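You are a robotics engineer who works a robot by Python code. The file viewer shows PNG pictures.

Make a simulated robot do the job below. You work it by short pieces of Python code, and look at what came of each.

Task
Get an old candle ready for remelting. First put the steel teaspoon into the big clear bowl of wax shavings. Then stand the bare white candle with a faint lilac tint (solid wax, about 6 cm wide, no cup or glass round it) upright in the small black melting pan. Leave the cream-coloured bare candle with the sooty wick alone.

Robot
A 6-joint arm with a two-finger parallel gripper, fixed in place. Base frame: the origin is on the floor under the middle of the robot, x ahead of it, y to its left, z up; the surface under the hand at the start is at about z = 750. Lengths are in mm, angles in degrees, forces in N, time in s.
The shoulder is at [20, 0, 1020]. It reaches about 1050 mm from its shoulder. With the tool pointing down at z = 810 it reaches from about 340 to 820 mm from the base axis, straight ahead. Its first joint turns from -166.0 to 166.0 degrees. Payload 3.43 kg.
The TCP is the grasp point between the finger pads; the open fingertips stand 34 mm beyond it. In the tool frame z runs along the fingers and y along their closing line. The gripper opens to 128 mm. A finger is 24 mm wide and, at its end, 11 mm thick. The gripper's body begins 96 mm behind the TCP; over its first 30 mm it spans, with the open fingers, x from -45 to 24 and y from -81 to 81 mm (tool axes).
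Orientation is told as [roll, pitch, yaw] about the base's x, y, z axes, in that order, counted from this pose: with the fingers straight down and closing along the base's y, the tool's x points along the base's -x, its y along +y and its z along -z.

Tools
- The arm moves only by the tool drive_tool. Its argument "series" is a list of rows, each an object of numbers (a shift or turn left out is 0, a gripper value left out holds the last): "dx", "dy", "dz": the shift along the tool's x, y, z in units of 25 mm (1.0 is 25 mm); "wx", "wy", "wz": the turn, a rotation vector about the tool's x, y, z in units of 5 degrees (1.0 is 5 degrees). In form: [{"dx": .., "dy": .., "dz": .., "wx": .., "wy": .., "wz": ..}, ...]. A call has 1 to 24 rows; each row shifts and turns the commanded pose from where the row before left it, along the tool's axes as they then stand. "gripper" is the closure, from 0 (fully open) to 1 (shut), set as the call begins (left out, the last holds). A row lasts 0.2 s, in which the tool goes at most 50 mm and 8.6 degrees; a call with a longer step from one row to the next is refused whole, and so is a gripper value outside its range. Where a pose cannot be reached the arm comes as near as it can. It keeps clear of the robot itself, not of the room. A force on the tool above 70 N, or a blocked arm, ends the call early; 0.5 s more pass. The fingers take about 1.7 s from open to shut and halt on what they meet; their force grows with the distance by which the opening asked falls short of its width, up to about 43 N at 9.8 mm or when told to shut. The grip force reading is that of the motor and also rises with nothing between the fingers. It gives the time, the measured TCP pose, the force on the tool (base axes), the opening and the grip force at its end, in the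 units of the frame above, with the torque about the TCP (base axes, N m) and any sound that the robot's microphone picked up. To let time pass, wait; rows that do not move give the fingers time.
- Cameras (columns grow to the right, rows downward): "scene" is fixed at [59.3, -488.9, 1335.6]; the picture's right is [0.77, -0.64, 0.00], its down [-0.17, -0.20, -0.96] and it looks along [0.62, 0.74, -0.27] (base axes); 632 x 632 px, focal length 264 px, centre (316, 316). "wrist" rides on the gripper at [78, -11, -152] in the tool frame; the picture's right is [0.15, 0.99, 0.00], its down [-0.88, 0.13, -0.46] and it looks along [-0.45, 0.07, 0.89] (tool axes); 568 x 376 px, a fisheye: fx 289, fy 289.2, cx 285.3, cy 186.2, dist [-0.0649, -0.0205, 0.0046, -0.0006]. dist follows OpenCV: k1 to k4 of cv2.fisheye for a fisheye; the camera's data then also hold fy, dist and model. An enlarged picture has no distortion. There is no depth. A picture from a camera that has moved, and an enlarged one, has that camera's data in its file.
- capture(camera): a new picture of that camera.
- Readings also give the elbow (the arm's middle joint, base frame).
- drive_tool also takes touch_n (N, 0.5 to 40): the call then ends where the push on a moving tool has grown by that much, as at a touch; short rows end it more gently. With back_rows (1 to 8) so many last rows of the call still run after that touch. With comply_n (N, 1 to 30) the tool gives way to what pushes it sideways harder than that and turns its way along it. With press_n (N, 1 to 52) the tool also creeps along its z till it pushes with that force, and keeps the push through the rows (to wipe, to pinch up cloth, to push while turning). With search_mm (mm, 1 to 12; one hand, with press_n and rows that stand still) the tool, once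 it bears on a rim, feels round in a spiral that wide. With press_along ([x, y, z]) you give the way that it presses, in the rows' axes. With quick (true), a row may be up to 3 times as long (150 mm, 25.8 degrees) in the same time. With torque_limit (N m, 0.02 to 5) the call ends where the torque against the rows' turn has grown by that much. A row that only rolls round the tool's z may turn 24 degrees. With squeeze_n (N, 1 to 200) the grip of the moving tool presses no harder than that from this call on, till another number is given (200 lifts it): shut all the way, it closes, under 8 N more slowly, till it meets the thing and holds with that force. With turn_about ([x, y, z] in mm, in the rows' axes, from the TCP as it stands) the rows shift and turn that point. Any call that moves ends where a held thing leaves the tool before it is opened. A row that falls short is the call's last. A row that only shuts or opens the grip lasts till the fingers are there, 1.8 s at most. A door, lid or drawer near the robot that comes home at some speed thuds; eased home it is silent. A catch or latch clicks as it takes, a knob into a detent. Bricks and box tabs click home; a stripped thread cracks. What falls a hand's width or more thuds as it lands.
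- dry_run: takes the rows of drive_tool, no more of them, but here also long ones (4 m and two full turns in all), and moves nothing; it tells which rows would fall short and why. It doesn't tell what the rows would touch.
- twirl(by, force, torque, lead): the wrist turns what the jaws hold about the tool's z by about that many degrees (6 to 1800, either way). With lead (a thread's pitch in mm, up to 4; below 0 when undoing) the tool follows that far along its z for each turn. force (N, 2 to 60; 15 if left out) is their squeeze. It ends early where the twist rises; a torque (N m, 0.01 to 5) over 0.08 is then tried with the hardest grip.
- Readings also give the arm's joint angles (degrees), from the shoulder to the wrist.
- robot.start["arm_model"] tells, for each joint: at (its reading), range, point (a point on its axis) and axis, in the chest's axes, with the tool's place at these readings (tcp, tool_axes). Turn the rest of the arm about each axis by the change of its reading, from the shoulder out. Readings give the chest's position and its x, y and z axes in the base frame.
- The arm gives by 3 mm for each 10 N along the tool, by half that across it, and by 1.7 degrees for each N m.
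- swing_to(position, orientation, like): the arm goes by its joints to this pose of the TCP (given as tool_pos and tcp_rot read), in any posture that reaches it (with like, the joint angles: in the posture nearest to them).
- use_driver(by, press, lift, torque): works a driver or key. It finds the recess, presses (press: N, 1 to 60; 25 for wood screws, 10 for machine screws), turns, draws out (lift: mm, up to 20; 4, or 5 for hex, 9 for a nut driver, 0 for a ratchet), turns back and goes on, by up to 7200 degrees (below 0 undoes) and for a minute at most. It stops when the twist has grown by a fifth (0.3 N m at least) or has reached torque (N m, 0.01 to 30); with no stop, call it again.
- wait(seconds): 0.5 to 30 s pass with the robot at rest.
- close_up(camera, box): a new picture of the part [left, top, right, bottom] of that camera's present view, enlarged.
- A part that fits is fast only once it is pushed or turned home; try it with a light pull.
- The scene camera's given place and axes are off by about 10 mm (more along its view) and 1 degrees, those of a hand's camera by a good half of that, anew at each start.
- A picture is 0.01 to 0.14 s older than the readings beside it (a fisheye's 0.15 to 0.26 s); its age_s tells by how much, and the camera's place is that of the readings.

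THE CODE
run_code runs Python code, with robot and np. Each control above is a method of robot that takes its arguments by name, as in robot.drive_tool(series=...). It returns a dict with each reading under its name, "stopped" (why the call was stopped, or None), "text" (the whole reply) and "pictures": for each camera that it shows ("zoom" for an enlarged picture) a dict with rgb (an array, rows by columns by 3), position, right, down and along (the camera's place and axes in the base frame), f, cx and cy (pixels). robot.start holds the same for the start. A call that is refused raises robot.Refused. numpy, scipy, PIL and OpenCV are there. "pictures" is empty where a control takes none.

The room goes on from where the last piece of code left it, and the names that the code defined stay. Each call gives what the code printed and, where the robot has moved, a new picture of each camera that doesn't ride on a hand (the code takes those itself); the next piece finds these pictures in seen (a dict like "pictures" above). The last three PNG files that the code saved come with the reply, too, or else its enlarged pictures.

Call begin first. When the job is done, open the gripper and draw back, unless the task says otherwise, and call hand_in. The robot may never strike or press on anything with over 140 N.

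Request:
begin()

```text
The code runs in /workdir/runs/start0.
clock: 0.0
tool_pos: [588.0, 152.3, 1043.4]
tcp_rot: [0.0, 0.0, 0.0]
wrist_force: [0.0, 0.4, 0.7]
wrist_torque: [-0.04, 0.0, -0.02]
grip_width: 128.1
grip_force: 0.1
joint angles: [-15.1, 22.8, 0.0, 83.8, 0.0, 73.4, 15.1]
elbow: [205.7, 50.9, 1371.6]
chest position: [0.5, 0.7, 1018.1]
chest axes: [[1.0, -0.0002, -0.0004], [0.0002, 1.0, 0.0], [0.0004, 0.0, 1.0]]
at 0 s; pictures: scene
```

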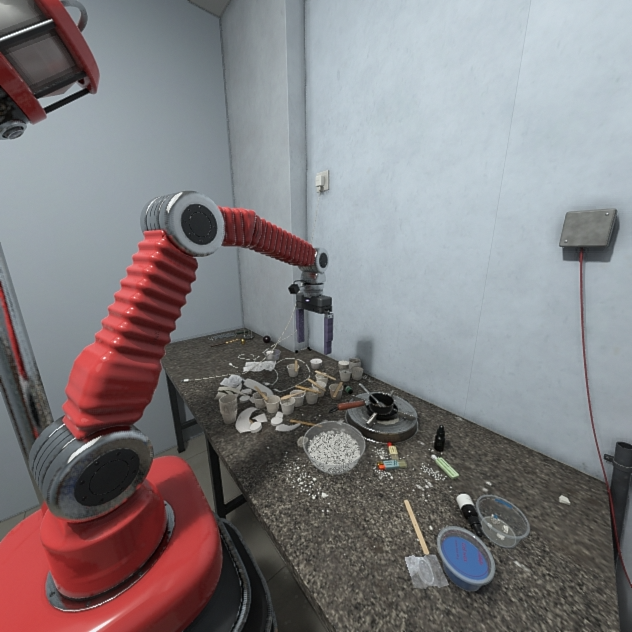

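```python
from PIL import Image
import cv2
print(robot.start.keys())
print(robot.start["arm_model"])
def save(p,name,scale=1):
    im=Image.fromarray(np.asarray(p['rgb']).astype(np.uint8))
    if scale!=1: im=im.resize((int(im.width*scale),int(im.height*scale)),Image.LANCZOS)
    im.save(name)
r=robot.close_up(camera="scene",box=[200,320,440,500]); 
print(r['text'])
z=r['pictures']['zoom']; print({k:v for k,v in z.items() if k!='rgb'}, z['rgb'].shape)
save(z,'z1.png',1.5)
r=robot.capture(camera="wrist"); w=r['pictures']['wrist']; print({k:v for k,v in w.items() if k!='rgb'})
save(w,'w1.png',2)
```

```text
dict_keys(['stopped', 'text', 'clock', 'tool_pos', 'tcp_rot', 'wrist_force', 'wrist_torque', 'grip_width', 'grip_force', 'joint angles', 'elbow', 'chest position', 'chest axes', 'pictures', 'arm_model'])
{'at': [-15.07, 22.84, 0.0, 83.79, -0.01, 73.36, 15.08], 'range': [[-164.0, 164.0], [-84.0, 118.0], [0.0, 0.0], [2.0, 147.0], [-164.0, 164.0], [-115.0, 115.0], [-172.0, 172.0]], 'point': [[19.7, 0.0, -173.5], [19.6, 0.0, 1.5], [64.4, 12.0, 111.6], [204.5, 49.8, 353.2], [334.4, 84.7, 354.8], [587.1, 152.8, 276.7], [587.2, 152.8, 206.7]], 'axis': [[0.0004, 0.0, -1.0], [-0.26, 0.9656, -0.0001], [0.0, 0.0, 0.0], [-0.26, 0.9656, -0.0001], [0.9253, 0.2491, -0.2859], [-0.26, 0.9656, -0.0002], [0.0005, 0.0, -1.0]], 'slides': [False, False, False, False, False, False, False], 'tcp': [587.3, 152.8, 25.7], 'tool_axes': [[-1.0, 0.0002, -0.0005], [0.0002, 1.0, 0.0], [0.0005, 0.0, -1.0]]}
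2.63 times; it has an f, cx and cy of its own
{'position': array([  59.3, -488.9, 1335.6]), 'right': array([ 0.7656, -0.6433,  0.    ]), 'down': array([-0.1712, -0.2038, -0.9639]), 'along': array([ 0.6201,  0.738 , -0.2661]), 'f': 694.1, 'cx': 305.5, 'cy': 68.5, 'age_s': 0.02} (632, 632, 3)
{'position': array([ 510.8,  141.2, 1194.9]), 'right': array([-0.1456,  0.9894, -0.0022]), 'down': array([0.8806, 0.1305, 0.4553]), 'along': array([ 0.4508,  0.0644, -0.8903]), 'f': 289.0, 'cx': 285.3, 'cy': 186.2, 'fy': 289.2, 'dist': array([-0.0649, -0.0205,  0.0046, -0.0006]), 'model': 'fisheye', 'age_s': 0.221}
at 0 s; pictures: z1.png, w1.png
```

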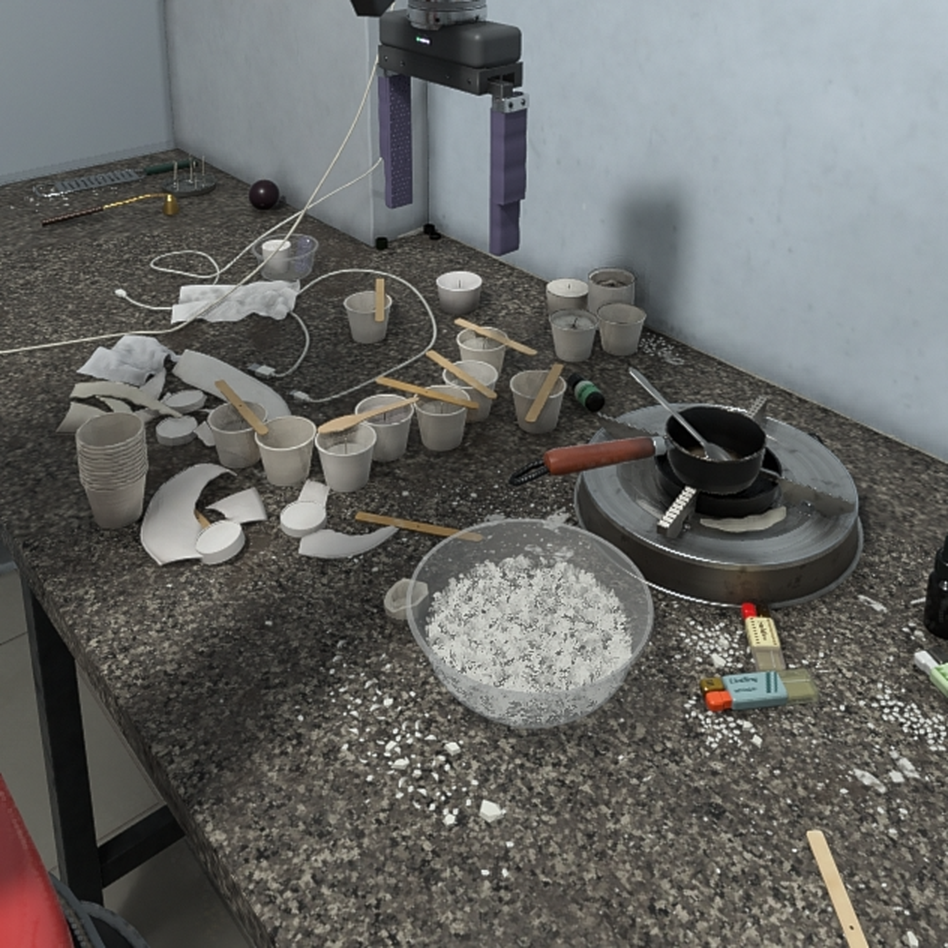

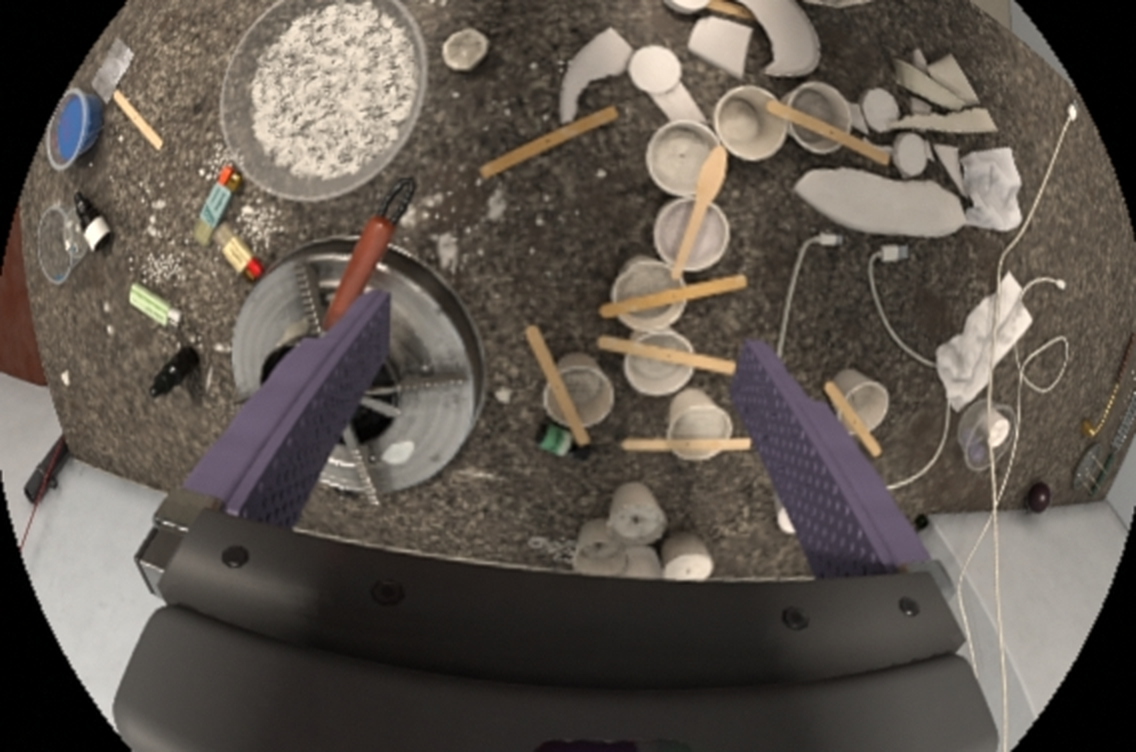

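```python
r=robot.close_up(camera="scene",box=[295,345,375,405]); z2=r['pictures']['zoom']; save(z2,'z1.png',1.5)
r=robot.close_up(camera="scene",box=[335,375,425,445]); z3=r['pictures']['zoom']; save(z3,'z2.png',1.5)
r=robot.close_up(camera="scene",box=[160,160,380,400]); z4=r['pictures']['zoom']; save(z4,'z3.png',1.5)
```

```text
at 0 s; pictures: z1.png, z2.png, z3.png
```

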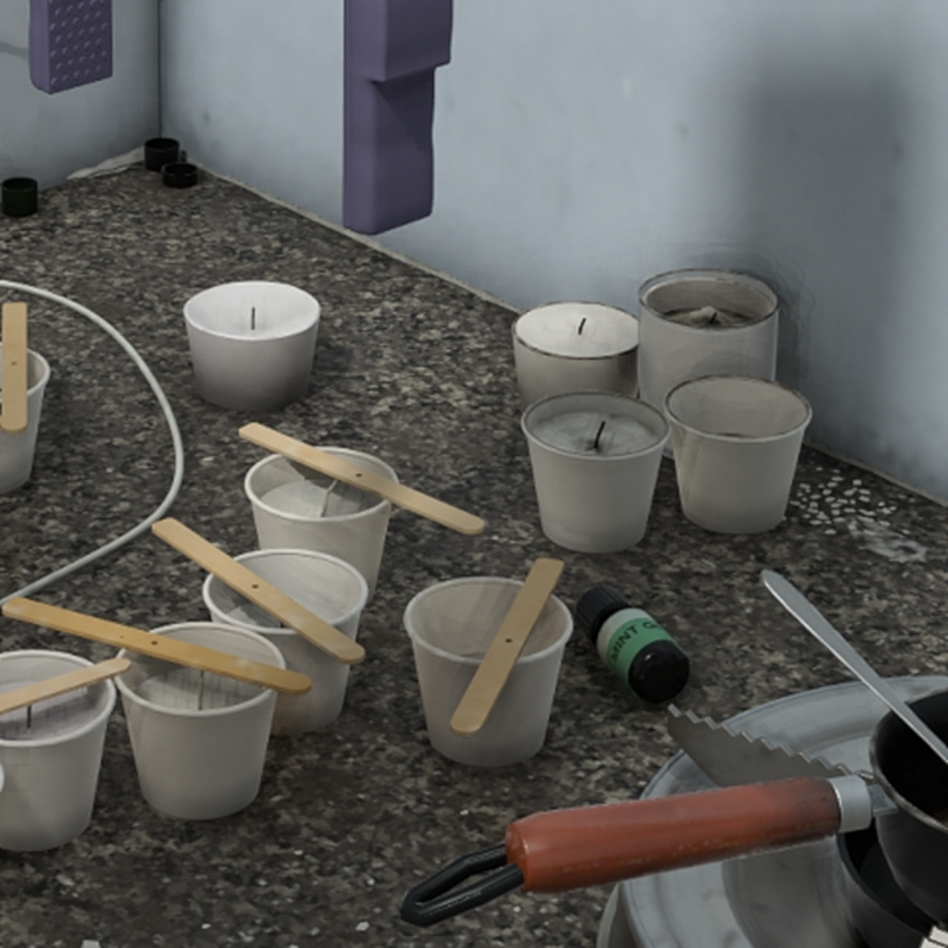

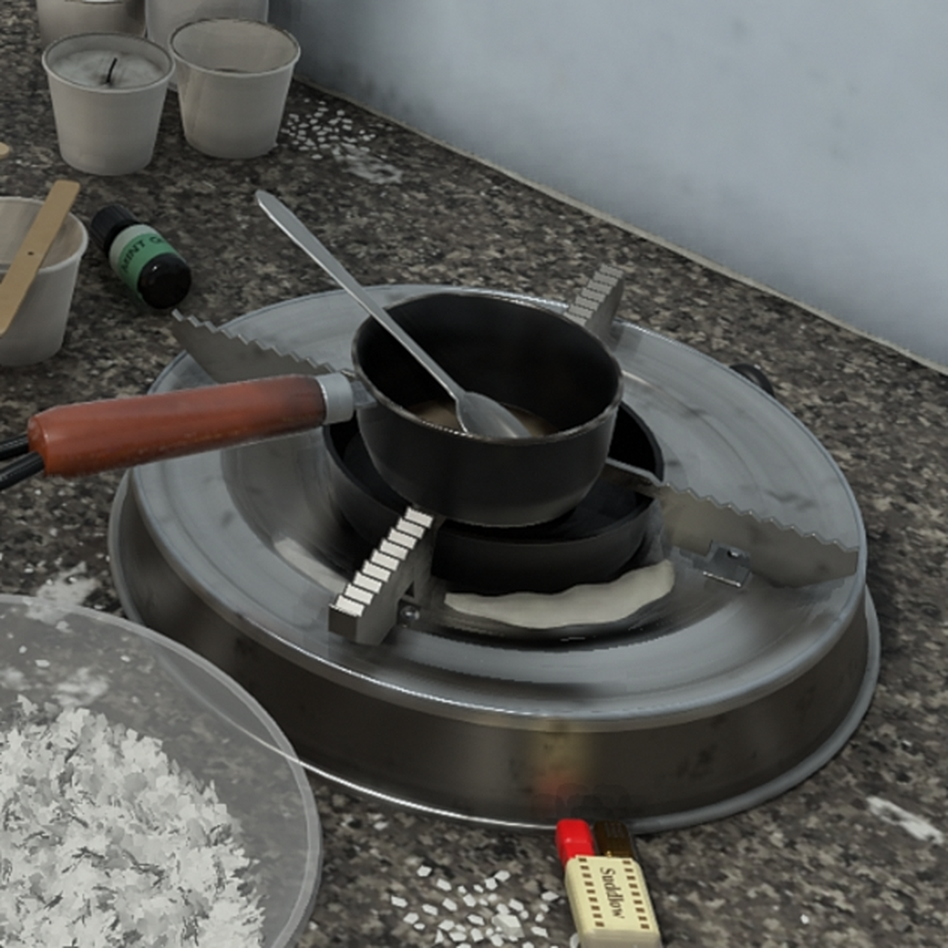

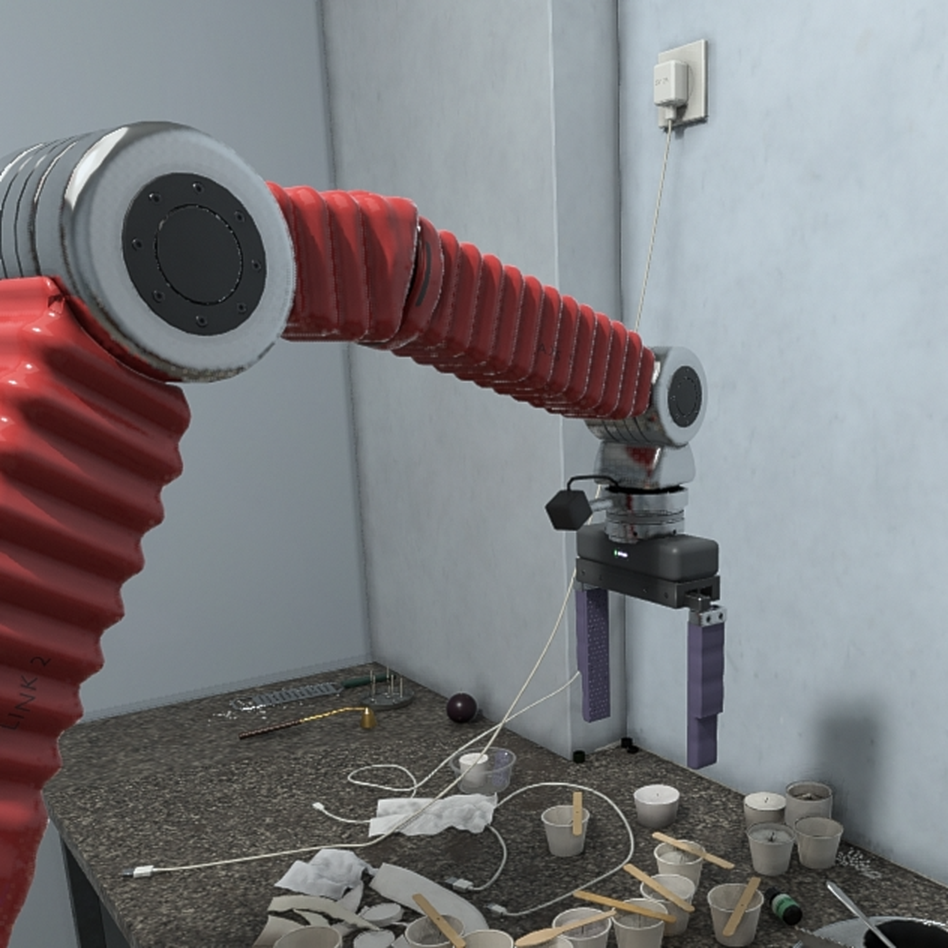

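```python
from scipy.spatial.transform import Rotation as Rot
R0=np.diag([-1.,1,-1])
def rpy2R(rpy): return Rot.from_euler('xyz',rpy,degrees=True).as_matrix()@R0
def R2rpy(R): return Rot.from_matrix(R@R0.T).as_euler('xyz',degrees=True)
def ray(p,u,v):
    if p.get('model')=='fisheye':
        K=np.array([[p['f'],0,p['cx']],[0,p['fy'],p['cy']],[0,0,1.]])
        xy=cv2.fisheye.undistortPoints(np.array([[[u,v]]],float),K,np.array(p['dist'],float))[0,0]
    else:
        xy=np.array([(u-p['cx'])/p['f'],(v-p['cy'])/p.get('fy',p['f'])])
    d=xy[0]*np.array(p['right'])+xy[1]*np.array(p['down'])+np.array(p['along'])
    return np.array(p['position'],float),d/np.linalg.norm(d)
def proj(p,X):
    X=np.atleast_2d(X)-np.array(p['position'])
    c=np.stack([X@p['right'],X@p['down'],X@p['along']],1)
    if p.get('model')=='fisheye':
        r=np.hypot(c[:,0],c[:,1]); th=np.arctan2(r,c[:,2]); k=p['dist']
        td=th*(1+k[0]*th**2+k[1]*th**4+k[2]*th**6+k[3]*th**8)
        return np.stack([p['cx']+p['f']*td*c[:,0]/r,p['cy']+p['fy']*td*c[:,1]/r],1)
    return np.stack([p['cx']+p['f']*c[:,0]/c[:,2],p['cy']+p.get('fy',p['f'])*c[:,1]/c[:,2]],1)
def onz(p,u,v,z):
    o,d=ray(p,u,v); return o+d*(z-o[2])/d[2]
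def tri(rays):
    A=np.zeros((3,3));b=np.zeros(3)
    for o,d in rays:
        M=np.eye(3)-np.outer(d,d);A+=M;b+=M@o
    X=np.linalg.solve(A,b)
    return X,[round(float(np.linalg.norm(np.cross(X-o,d))),1) for o,d in rays]
np.set_printoptions(precision=1,suppress=True)
w0=w
print('candle base',onz(z2,253/1.5,385/1.5,750),'top',onz(z2,253/1.5,312/1.5,795))
print('cream',onz(z2,578/1.5,330/1.5,800))
print('bowl',tri([ray(z,530/1.5,620/1.5),ray(w0,333/2,90/2)]))
print('handle end',tri([ray(z,548/1.5,462/1.5),ray(w0,380/2,222/2)]))
print('cream wick',tri([ray(z2,580/1.5,334/1.5),ray(w0,690/2,568/2)]))
print('bottle',tri([ray(z2,630/1.5,640/1.5),ray(w0,555/2,438/2)]))
print('stick end',tri([ray(z,358/1.5,516/1.5),ray(w0,614/2,114/2)]))
print('lighter red',tri([ray(z,750/1.5,610/1.5),ray(w0,255/2,268/2)]))
print('pan',onz(z3,487/1.5,365/1.5,870))
print('wall',onz(z3,620/1.5,222/1.5,750),onz(z2,350/1.5,235/1.5,750),onz(z2,190/1.5,165/1.5,750))
```

```text
candle base [816.6 409.8 750. ] top [799.9 390.  795. ]
cream [880.1 287.4 800. ]
bowl (array([508.3, -41.5, 771.4]), [3.8, 3.8])
handle end (array([597.2,  28.4, 829.1]), [6.3, 6.3])
cream wick (array([940.1, 337.2, 765. ]), [5.3, 5.3])
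bottle (array([796.7, 171.4, 752.6]), [6.5, 6.5])
stick end (array([510. , 178.6, 730.4]), [5.5, 5.5])
lighter red (array([ 667.7, -123.1,  747.7]), [6.3, 6.3])
pan [674.  -70.5 870. ]
wall [956.9  64.6 750. ] [948.5 497.1 750. ] [944.6 609.  750. ]
at 0 s; pictures: none, as the robot has not moved
```

```python
state={'r':robot.start}
def cur():
    r=state['r']; return np.array(r['tool_pos'],float),rpy2R(r['tcp_rot'])
def rows_to(pos,R=None,step=30,astep=6,start=None):
    p0,Ra=cur() if start is None else start
    if R is None: R=Ra
    pos=np.array(pos,float)
    rv=Rot.from_matrix(Ra.T@R).as_rotvec()
    n=int(max(1,np.ceil(np.linalg.norm(pos-p0)/step),np.ceil(np.degrees(np.linalg.norm(rv))/astep)))
    rows=[];Rc=Ra.copy();dp=(pos-p0)/n;dr=rv/n
    for i in range(n):
        d=Rc.T@dp/25; w=np.degrees(dr)/5
        rows.append(dict(dx=float(d[0]),dy=float(d[1]),dz=float(d[2]),wx=float(w[0]),wy=float(w[1]),wz=float(w[2])))
        Rc=Rc@Rot.from_rotvec(dr).as_matrix()
    return rows
def show(r):
    print('t',r['clock'],'pos',r['tool_pos'],'rot',r['tcp_rot'],'F',r['wrist_force'],'T',r['wrist_torque'],'w',r['grip_width'],'gf',r['grip_force'],'stop',r['stopped'])
    if 'sound' in r['text'].lower() or 'heard' in r['text'].lower(): print(r['text'])
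def drive(rows,**kw):
    r=robot.drive_tool(series=rows,**kw); state['r']=r; show(r); return r
def goto(pos,R=None,step=30,astep=6,**kw):
    rows=rows_to(pos,R,step,astep)
    while rows:
        r=drive(rows[:24],**kw); rows=rows[24:]
        if r['stopped']: break
    return r
shots=[]
def shot(name=None,scale=2):
    r=robot.wait(seconds=0.5); state['r']=r
    c=robot.capture(camera='wrist'); p=c['pictures']['wrist']
    p['tool']=cur(); p['gw']=r['grip_width']; shots.append(p)
    if name: save(p,name,scale)
    return p
w0['tool']=cur(); w0['gw']=128.1; shots.append(w0)
r=goto([640,20,1040],rpy2R([0,0,0])); print(r['text'])
shot('w1.png')
goto([700,-60,1030],rpy2R([0,0,0])); shot('w2.png')
goto([600,-100,1030],rpy2R([0,0,0])); shot('w3.png')
```

```text
t 2.2 pos [638.9, 21.1, 1038.6] rot [0.0, 0.0, 0.0] F [0.2, -0.5, 0.3] T [-0.02, -0.02, 0.02] w 128.1 gf 0.1 stop None
clock: 2.2
tool_pos: [638.9, 21.1, 1038.6]
tcp_rot: [0.0, 0.0, 0.0]
wrist_force: [0.2, -0.5, 0.3]
wrist_torque: [-0.02, -0.02, 0.02]
grip_width: 128.1
grip_force: 0.1
joint angles: [-1.9, 27.6, 0.0, 77.1, 0.0, 75.3, 2.0]
elbow: [239.4, 7.4, 1355.3]
joints allow a turn about the tool's z of: [170.0, -170.0]
chest position: [0.5, 0.7, 1018.1]
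chest axes: [[1.0, -0.0002, -0.0004], [0.0002, 1.0, 0.0], [0.0004, 0.0, 1.0]]
t 4.0 pos [700.2, -60.9, 1032.0] rot [0.1, 0.1, 0.0] F [0.2, -0.3, 0.3] T [-0.03, 0.0, 0.01] w 128.1 gf 0.1 stop None
t 6.5 pos [602.0, -100.4, 1028.7] rot [0.0, -0.1, 0.0] F [-0.1, -0.1, 0.6] T [0.0, 0.03, 0.06] w 128.1 gf 0.0 stop None
at 7 s; pictures: scene, w1.png, w2.png, w3.png
```

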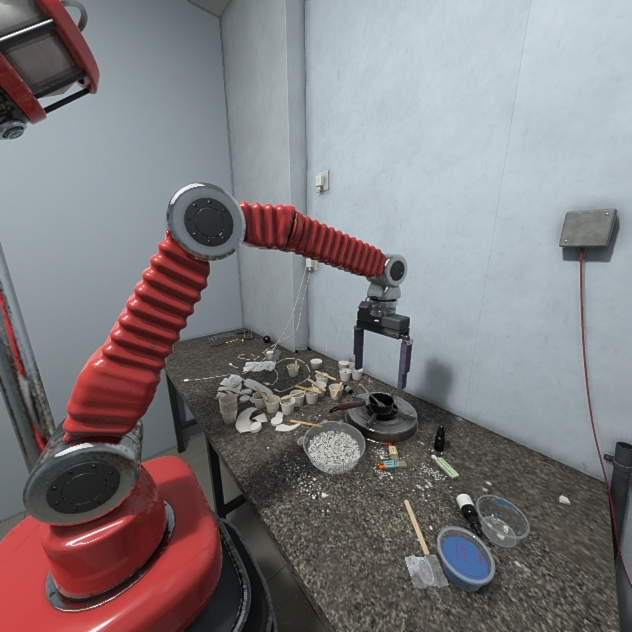

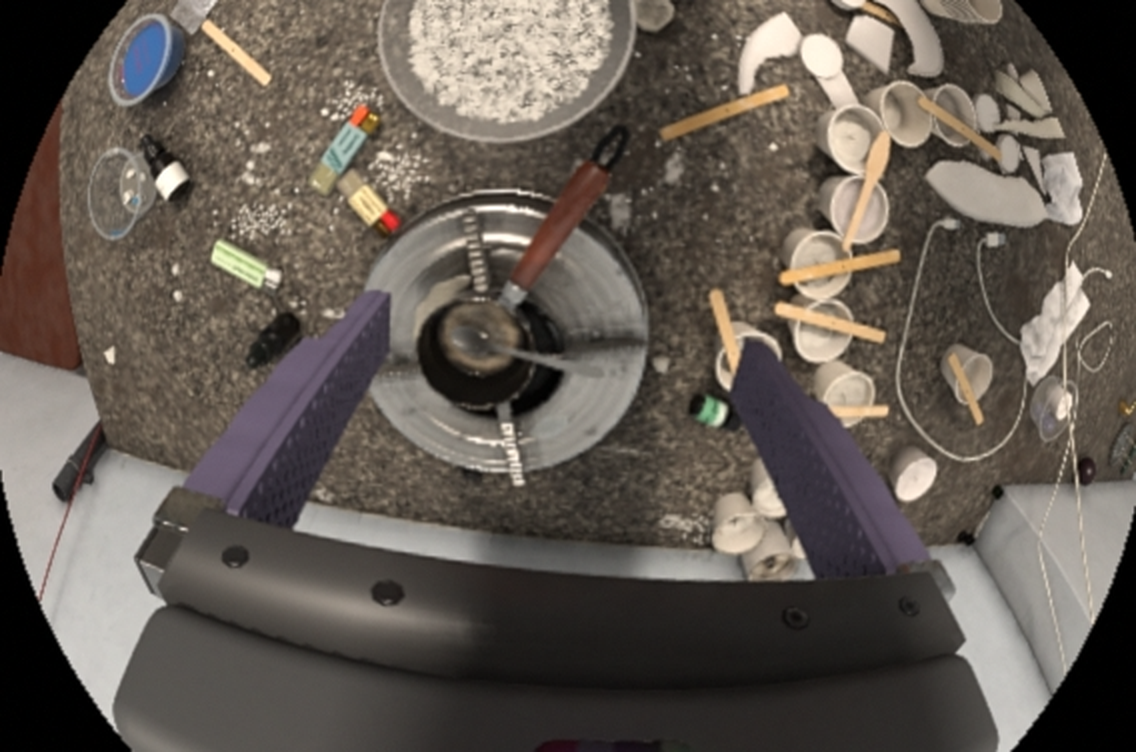

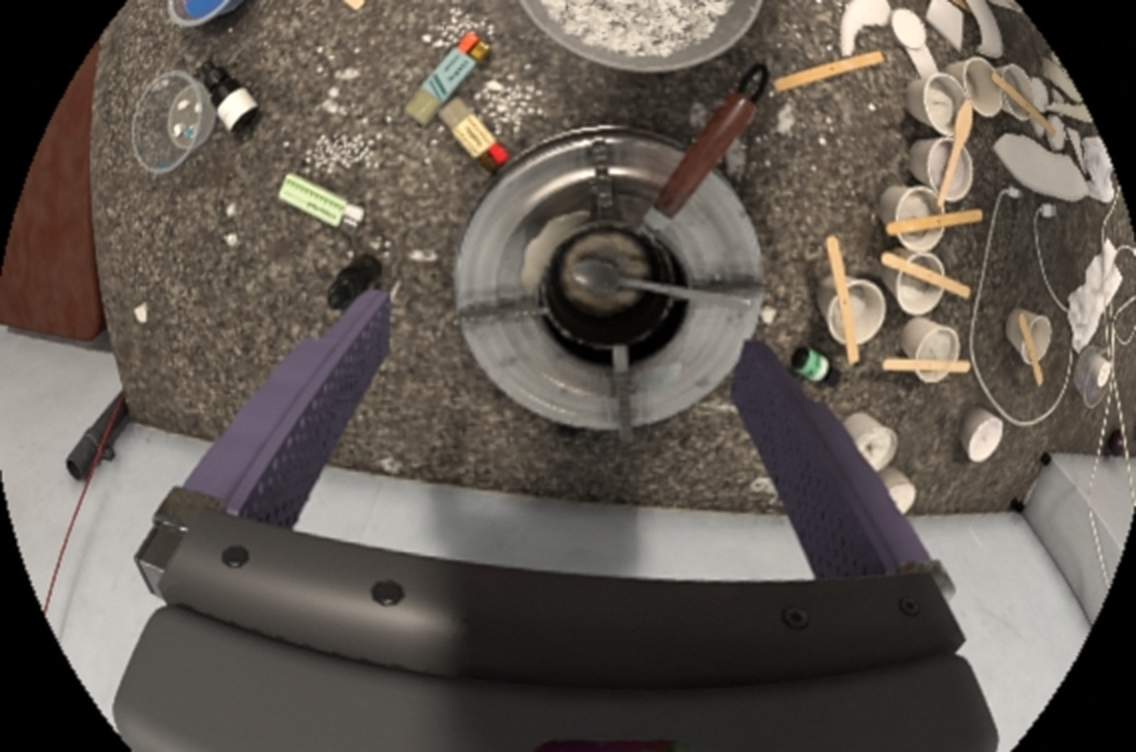

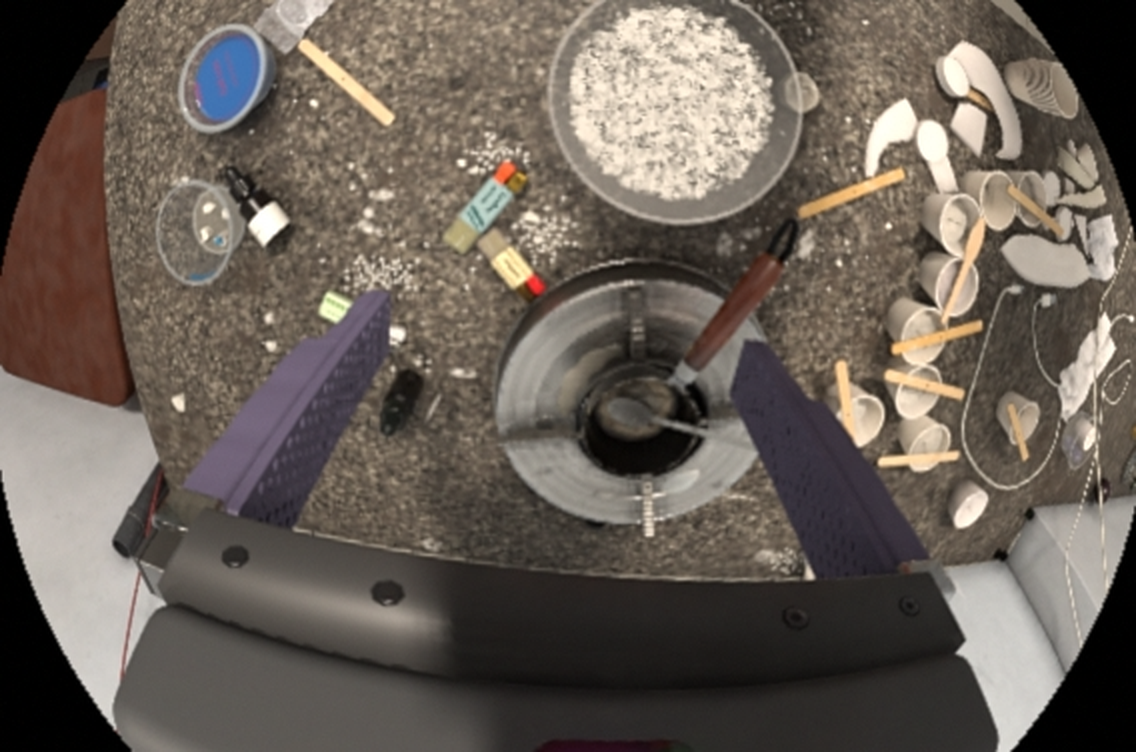

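```python
goto([640,-40,1020],rpy2R([0,0,45])); shot()
goto([680,0,1010],rpy2R([0,0,90])); shot('w1.png')
goto([660,20,1030],rpy2R([0,-15,30])); shot()
goto([660,0,1020],rpy2R([0,0,-45])); shot()
goto([690,0,1010],rpy2R([0,0,-90])); shot('w2.png')
goto([700,0,1020],rpy2R([12,-10,-30])); shot()
goto([720,0,1000],rpy2R([0,0,0])); shot('w3.png')
```

```text
t 11.3 pos [638.7, -39.0, 1020.3] rot [0.1, 0.4, 45.4] F [-1.0, 0.3, 0.0] T [0.01, -0.01, -0.01] w 128.1 gf 0.1 stop None
t 13.8 pos [679.6, -0.2, 1011.7] rot [-0.1, -0.3, 89.7] F [0.2, -0.6, 0.1] T [0.01, 0.04, -0.05] w 128.1 gf 0.1 stop None
t 17.2 pos [659.7, 20.1, 1030.2] rot [-0.4, -14.9, 30.2] F [-0.5, -0.2, -0.6] T [0.01, 0.0, -0.02] w 128.1 gf 0.0 stop None
t 20.7 pos [660.9, -0.9, 1019.1] rot [-0.1, 0.3, -45.2] F [0.0, -0.6, 0.2] T [0.0, 0.0, 0.01] w 128.1 gf 0.0 stop None
t 23.3 pos [690.0, 1.3, 1010.1] rot [0.1, -0.1, -90.0] F [-0.1, 0.3, -0.8] T [0.01, -0.03, 0.01] w 128.1 gf 0.0 stop None
t 26.5 pos [699.6, -0.9, 1020.2] rot [12.0, -9.9, -30.0] F [0.1, 0.0, 0.6] T [-0.02, 0.01, 0.03] w 128.1 gf 0.1 stop None
t 28.6 pos [719.7, 0.2, 1000.3] rot [0.1, -0.2, 0.2] F [0.3, -0.1, -0.1] T [0.0, 0.03, 0.01] w 128.1 gf 0.0 stop None
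at 29 s; pictures: scene, w1.png, w2.png, w3.png
```

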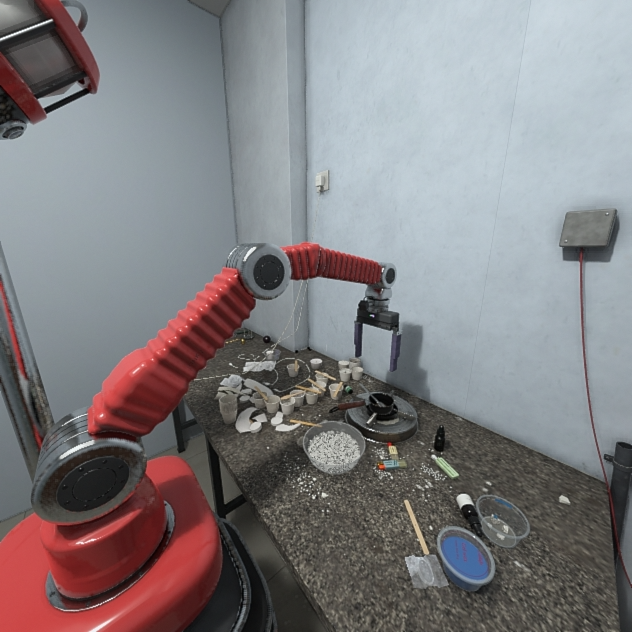

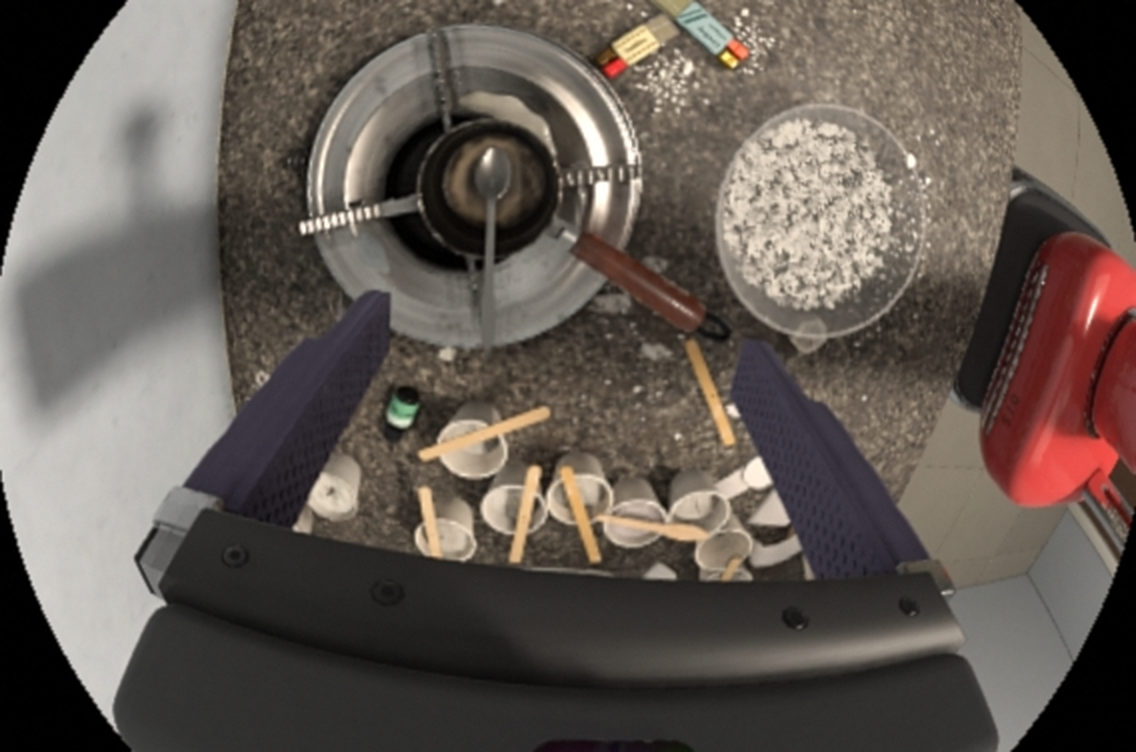

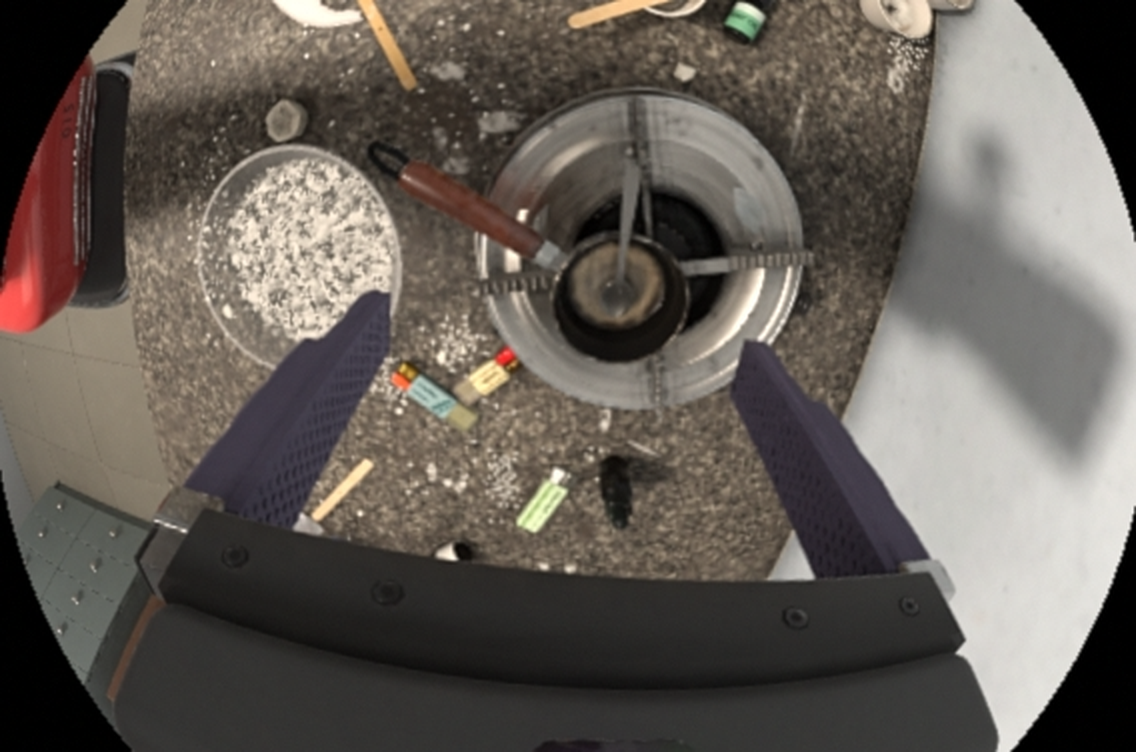

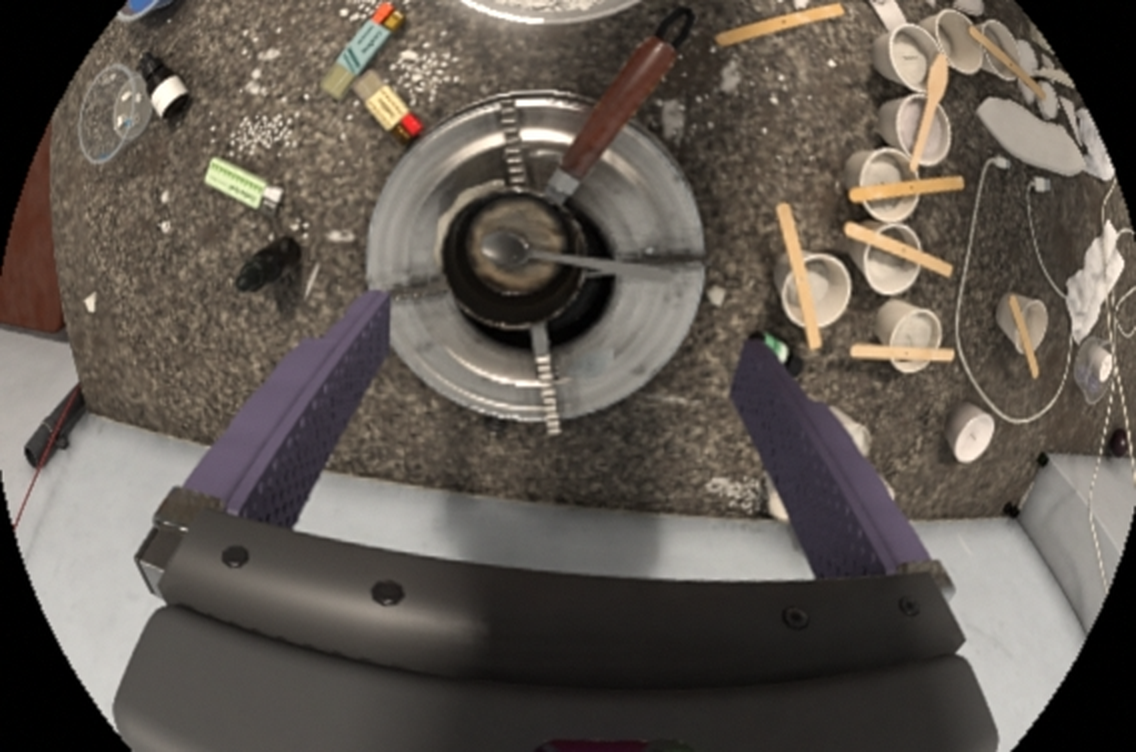

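```python
from scipy.optimize import least_squares
from scipy.sparse import lil_matrix
mask=np.ones((376,568),np.uint8)*255
poly=np.array([[0,752],[0,600],[130,540],[175,480],[290,335],[330,320],[360,283],[400,283],[400,360],[310,520],[560,555],[800,570],[720,390],[738,330],[775,335],[840,400],[935,550],[1136,600],[1136,752]])//2
cv2.fillPoly(mask,[poly.astype(np.int32)],0)
yy,xx=np.mgrid[:376,:568]; mask[np.hypot(xx-285,yy-186)>270]=0
GX=np.arange(380,960,1.0);GY=np.arange(-400,520,1.0)
def ortho(p,z=750,gx=GX,gy=GY,m=None):
    X,Y=np.meshgrid(gx,gy,indexing='ij'); P=np.stack([X.ravel(),Y.ravel(),np.full(X.size,z)],1)
    uv=proj(p,P).astype(np.float32).reshape(X.shape+(2,))
    im=cv2.remap(np.asarray(p['rgb']).astype(np.uint8),uv[...,0],uv[...,1],cv2.INTER_CUBIC)
    mm=cv2.remap(m,uv[...,0],uv[...,1],cv2.INTER_NEAREST) if m is not None else None
    return im,mm,uv
sift=cv2.SIFT_create(contrastThreshold=0.02)
def feats(p):
    im,mm,uv=ortho(p,m=mask); mm=cv2.erode(mm,np.ones((9,9),np.uint8))
    k,d=sift.detectAndCompute(cv2.cvtColor(im,cv2.COLOR_RGB2GRAY),mm)
    g=np.array([[GX[0]+q.pt[1],GY[0]+q.pt[0],750] for q in k])
    return g,proj(p,g),d
F=[feats(p) for p in shots]
bf=cv2.BFMatcher()
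def match(i,j):
    m=bf.knnMatch(F[i][2],F[j][2],k=2); out=[]
    for a,b in m:
        if a.distance<0.7*b.distance and np.linalg.norm(F[i][0][a.queryIdx]-F[j][0][a.trainIdx])<35: out.append((i,j,*F[i][1][a.queryIdx],*F[j][1][a.trainIdx]))
    return out
M=[]
for i in range(len(shots)):
    for j in range(i):
        M+=match(i,j)
M=np.array(M); print(len(M))
def camdirs(p,uv):
    K=np.array([[p['f'],0,p['cx']],[0,p['fy'],p['cy']],[0,0,1.]])
    xy=cv2.fisheye.undistortPoints(uv.reshape(-1,1,2).astype(float),K,np.array(p['dist'],float))[:,0]
    d=np.c_[xy,np.ones(len(xy))]; return d/np.linalg.norm(d,axis=1,keepdims=True)
def camR(p): 
    A=np.stack([p['right'],p['down'],p['along']],1); u,s,vt=np.linalg.svd(A); return u@vt
def solve(M):
    I=M[:,0].astype(int);J=M[:,1].astype(int); da=camdirs(w0,M[:,2:4]);db=camdirs(w0,M[:,4:6])
    Rs=np.array([camR(p) for p in shots]);Ps=np.array([p['position'] for p in shots]);N=len(shots)
    def poses(x):
        dR=Rot.from_rotvec(np.radians(x[:3])).as_matrix(); e=x[6:].reshape(N,6)
        R=Rot.from_rotvec(np.radians(e[:,:3])).as_matrix()@Rs@dR; P=Ps+Rs@x[3:6]+e[:,3:]
        return R,P
    def geom(x):
        R,P=poses(x); a=np.einsum('nij,nj->ni',R[I],da);b=np.einsum('nij,nj->ni',R[J],db);t=P[J]-P[I]
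        return a,b,t,P
    def f(x):
        a,b,t,P=geom(x); n=np.einsum('ni,ni->n',np.cross(a,b),t)
        s=np.sqrt((np.cross(t,a)**2).sum(1)+(np.cross(t,b)**2).sum(1))
        e=x[6:].reshape(N,6)
        res=n/s*289/0.3
        res=np.sign(res)*np.sqrt(2*np.log1p(res**2/2))
        return np.r_[res*0.5,x[:3]/0.7,x[3:6]/5,(e[:,:3]/0.1).ravel(),(e[:,3:]/0.5).ravel()]
    s=least_squares(f,np.zeros(6+6*N)); 
    a,b,t,P=geom(s.x); n=np.cross(a,b); la=np.einsum('ni,ni->n',np.cross(t,b),n)/(n**2).sum(1)
    X=P[I]+a*la[:,None]
    return s,X,np.linalg.norm(n,axis=1)
s,X,par=solve(M)
np.set_printoptions(precision=2,suppress=True)
print(s.x[:6]);print(s.x[6:].reshape(-1,6)); print(np.sqrt(np.diag(np.linalg.inv(s.jac.T@s.jac)))[:6])
print(np.median(np.abs(s.fun[:len(M)])))
zz=X[par>0.15,2]; print(np.histogram(zz,bins=np.arange(730,780,2)))
```

```text
38814
[-0.06  0.98  0.22 -1.38 -4.69 -5.76]
[[ 0.09  0.03  0.02 -0.45  0.46  0.36]
 [-0.05 -0.   -0.01  0.04 -1.49 -0.1 ]
 [-0.07  0.05 -0.   -0.65 -0.65  0.74]
 [ 0.01  0.08 -0.02  0.11  0.59 -0.67]
 [ 0.03  0.07 -0.01  0.74  0.52 -0.24]
 [-0.    0.    0.05 -0.54 -0.01 -0.04]
 [-0.04  0.04 -0.09  0.19  0.03  0.29]
 [ 0.01 -0.11 -0.03  0.22  0.08 -0.33]
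 [-0.05  0.08  0.01  0.46  0.18  0.89]
 [ 0.01 -0.08  0.04 -0.16 -0.12 -0.71]
 [-0.06 -0.07  0.03  0.05  0.4  -0.18]]
[0.05 0.07 0.11 0.32 0.76 1.35]
0.12227854173157515
(array([    0,     0,     3,     1,     4,     8,    19,   140,   947,
        6509, 12764,  2814,   452,   195,   206,   275,   135,    57,
          23,    17,    10,    16,    11,    22]), array([730, 732, 734, 736, 738, 740, 742, 744, 746, 748, 750, 752, 754,
       756, 758, 760, 762, 764, 766, 768, 770, 772, 774, 776, 778]))
at 29 s; pictures: none, as the robot has not moved
```

```python
cal=s.x[:6].copy(); pe=s.x[6:].reshape(-1,6).copy()
def fix(p,base=None,e=None):
    # base: full wrist picture from the same pose (for zooms)
    b=p if base is None else base
    Rb=camR(b); dR=Rot.from_rotvec(np.radians(cal[:3])).as_matrix()
    W=Rb@dR@Rb.T; pos=np.array(p['position'])+Rb@cal[3:]
    if e is not None:
        W=Rot.from_rotvec(np.radians(e[:3])).as_matrix()@W; pos=pos+e[3:]
    q=dict(p); R=W@camR(p); q['right'],q['down'],q['along']=R.T; q['position']=pos; return q
S=[fix(p,e=pe[i]) for i,p in enumerate(shots)]
def wzoom(X,half=60,name=None,scale=1.5,p=None):
    if p is None: p=shot()
    uv=proj(fix(p),X)[0]; u,v=uv
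    hw=half*1.5
    u=np.clip(u,hw,568-hw); v=np.clip(v,half,376-half)
    r=robot.close_up(camera='wrist',box=[int(u-hw),int(v-half),int(u+hw),int(v+half)])
    q=fix(r['pictures']['zoom'],base=p)
    if name: save(q,name,scale)
    return q
print(tri([ray(S[10],668/2,272/2),ray(S[5],488/2,347/2),ray(S[8],632/2,160/2),ray(S[2],752/2,302/2)]))
print(tri([ray(S[10],482/2,246/2),ray(S[5],492/2,147/2),ray(S[2],575/2,274/2)]))
a1=wzoom([710,10,860],55,'z1.png',2); print(a1['rgb'].shape,a1['f'],a1['cx'],a1['cy'])
goto([700,40,990],rpy2R([0,0,80])); a2=wzoom([710,10,860],55,'z2.png',2)
goto([660,10,1000],rpy2R([0,-25,0])); a3=wzoom([710,10,860],55,'z3.png',2)
```

```text
(array([716.18,  59.17, 865.31]), [2.7, 0.9, 1.1, 1.3])
(array([731.72, -48.03, 811.35]), [0.4, 1.3, 1.4])
(568, 568, 3) 889.8 260.7 504.3
t 32.7 pos [699.4, 42.2, 989.0] rot [0.0, 0.1, 80.2] F [-0.8, -0.8, -1.2] T [0.02, 0.0, -0.02] w 128.1 gf 0.1 stop None
t 36.4 pos [662.2, 9.2, 999.4] rot [-0.3, -25.3, 0.2] F [-0.1, -0.8, 0.5] T [-0.01, -0.05, 0.0] w 128.1 gf 0.1 stop None
at 37 s; pictures: scene, z1.png, z2.png, z3.png
```

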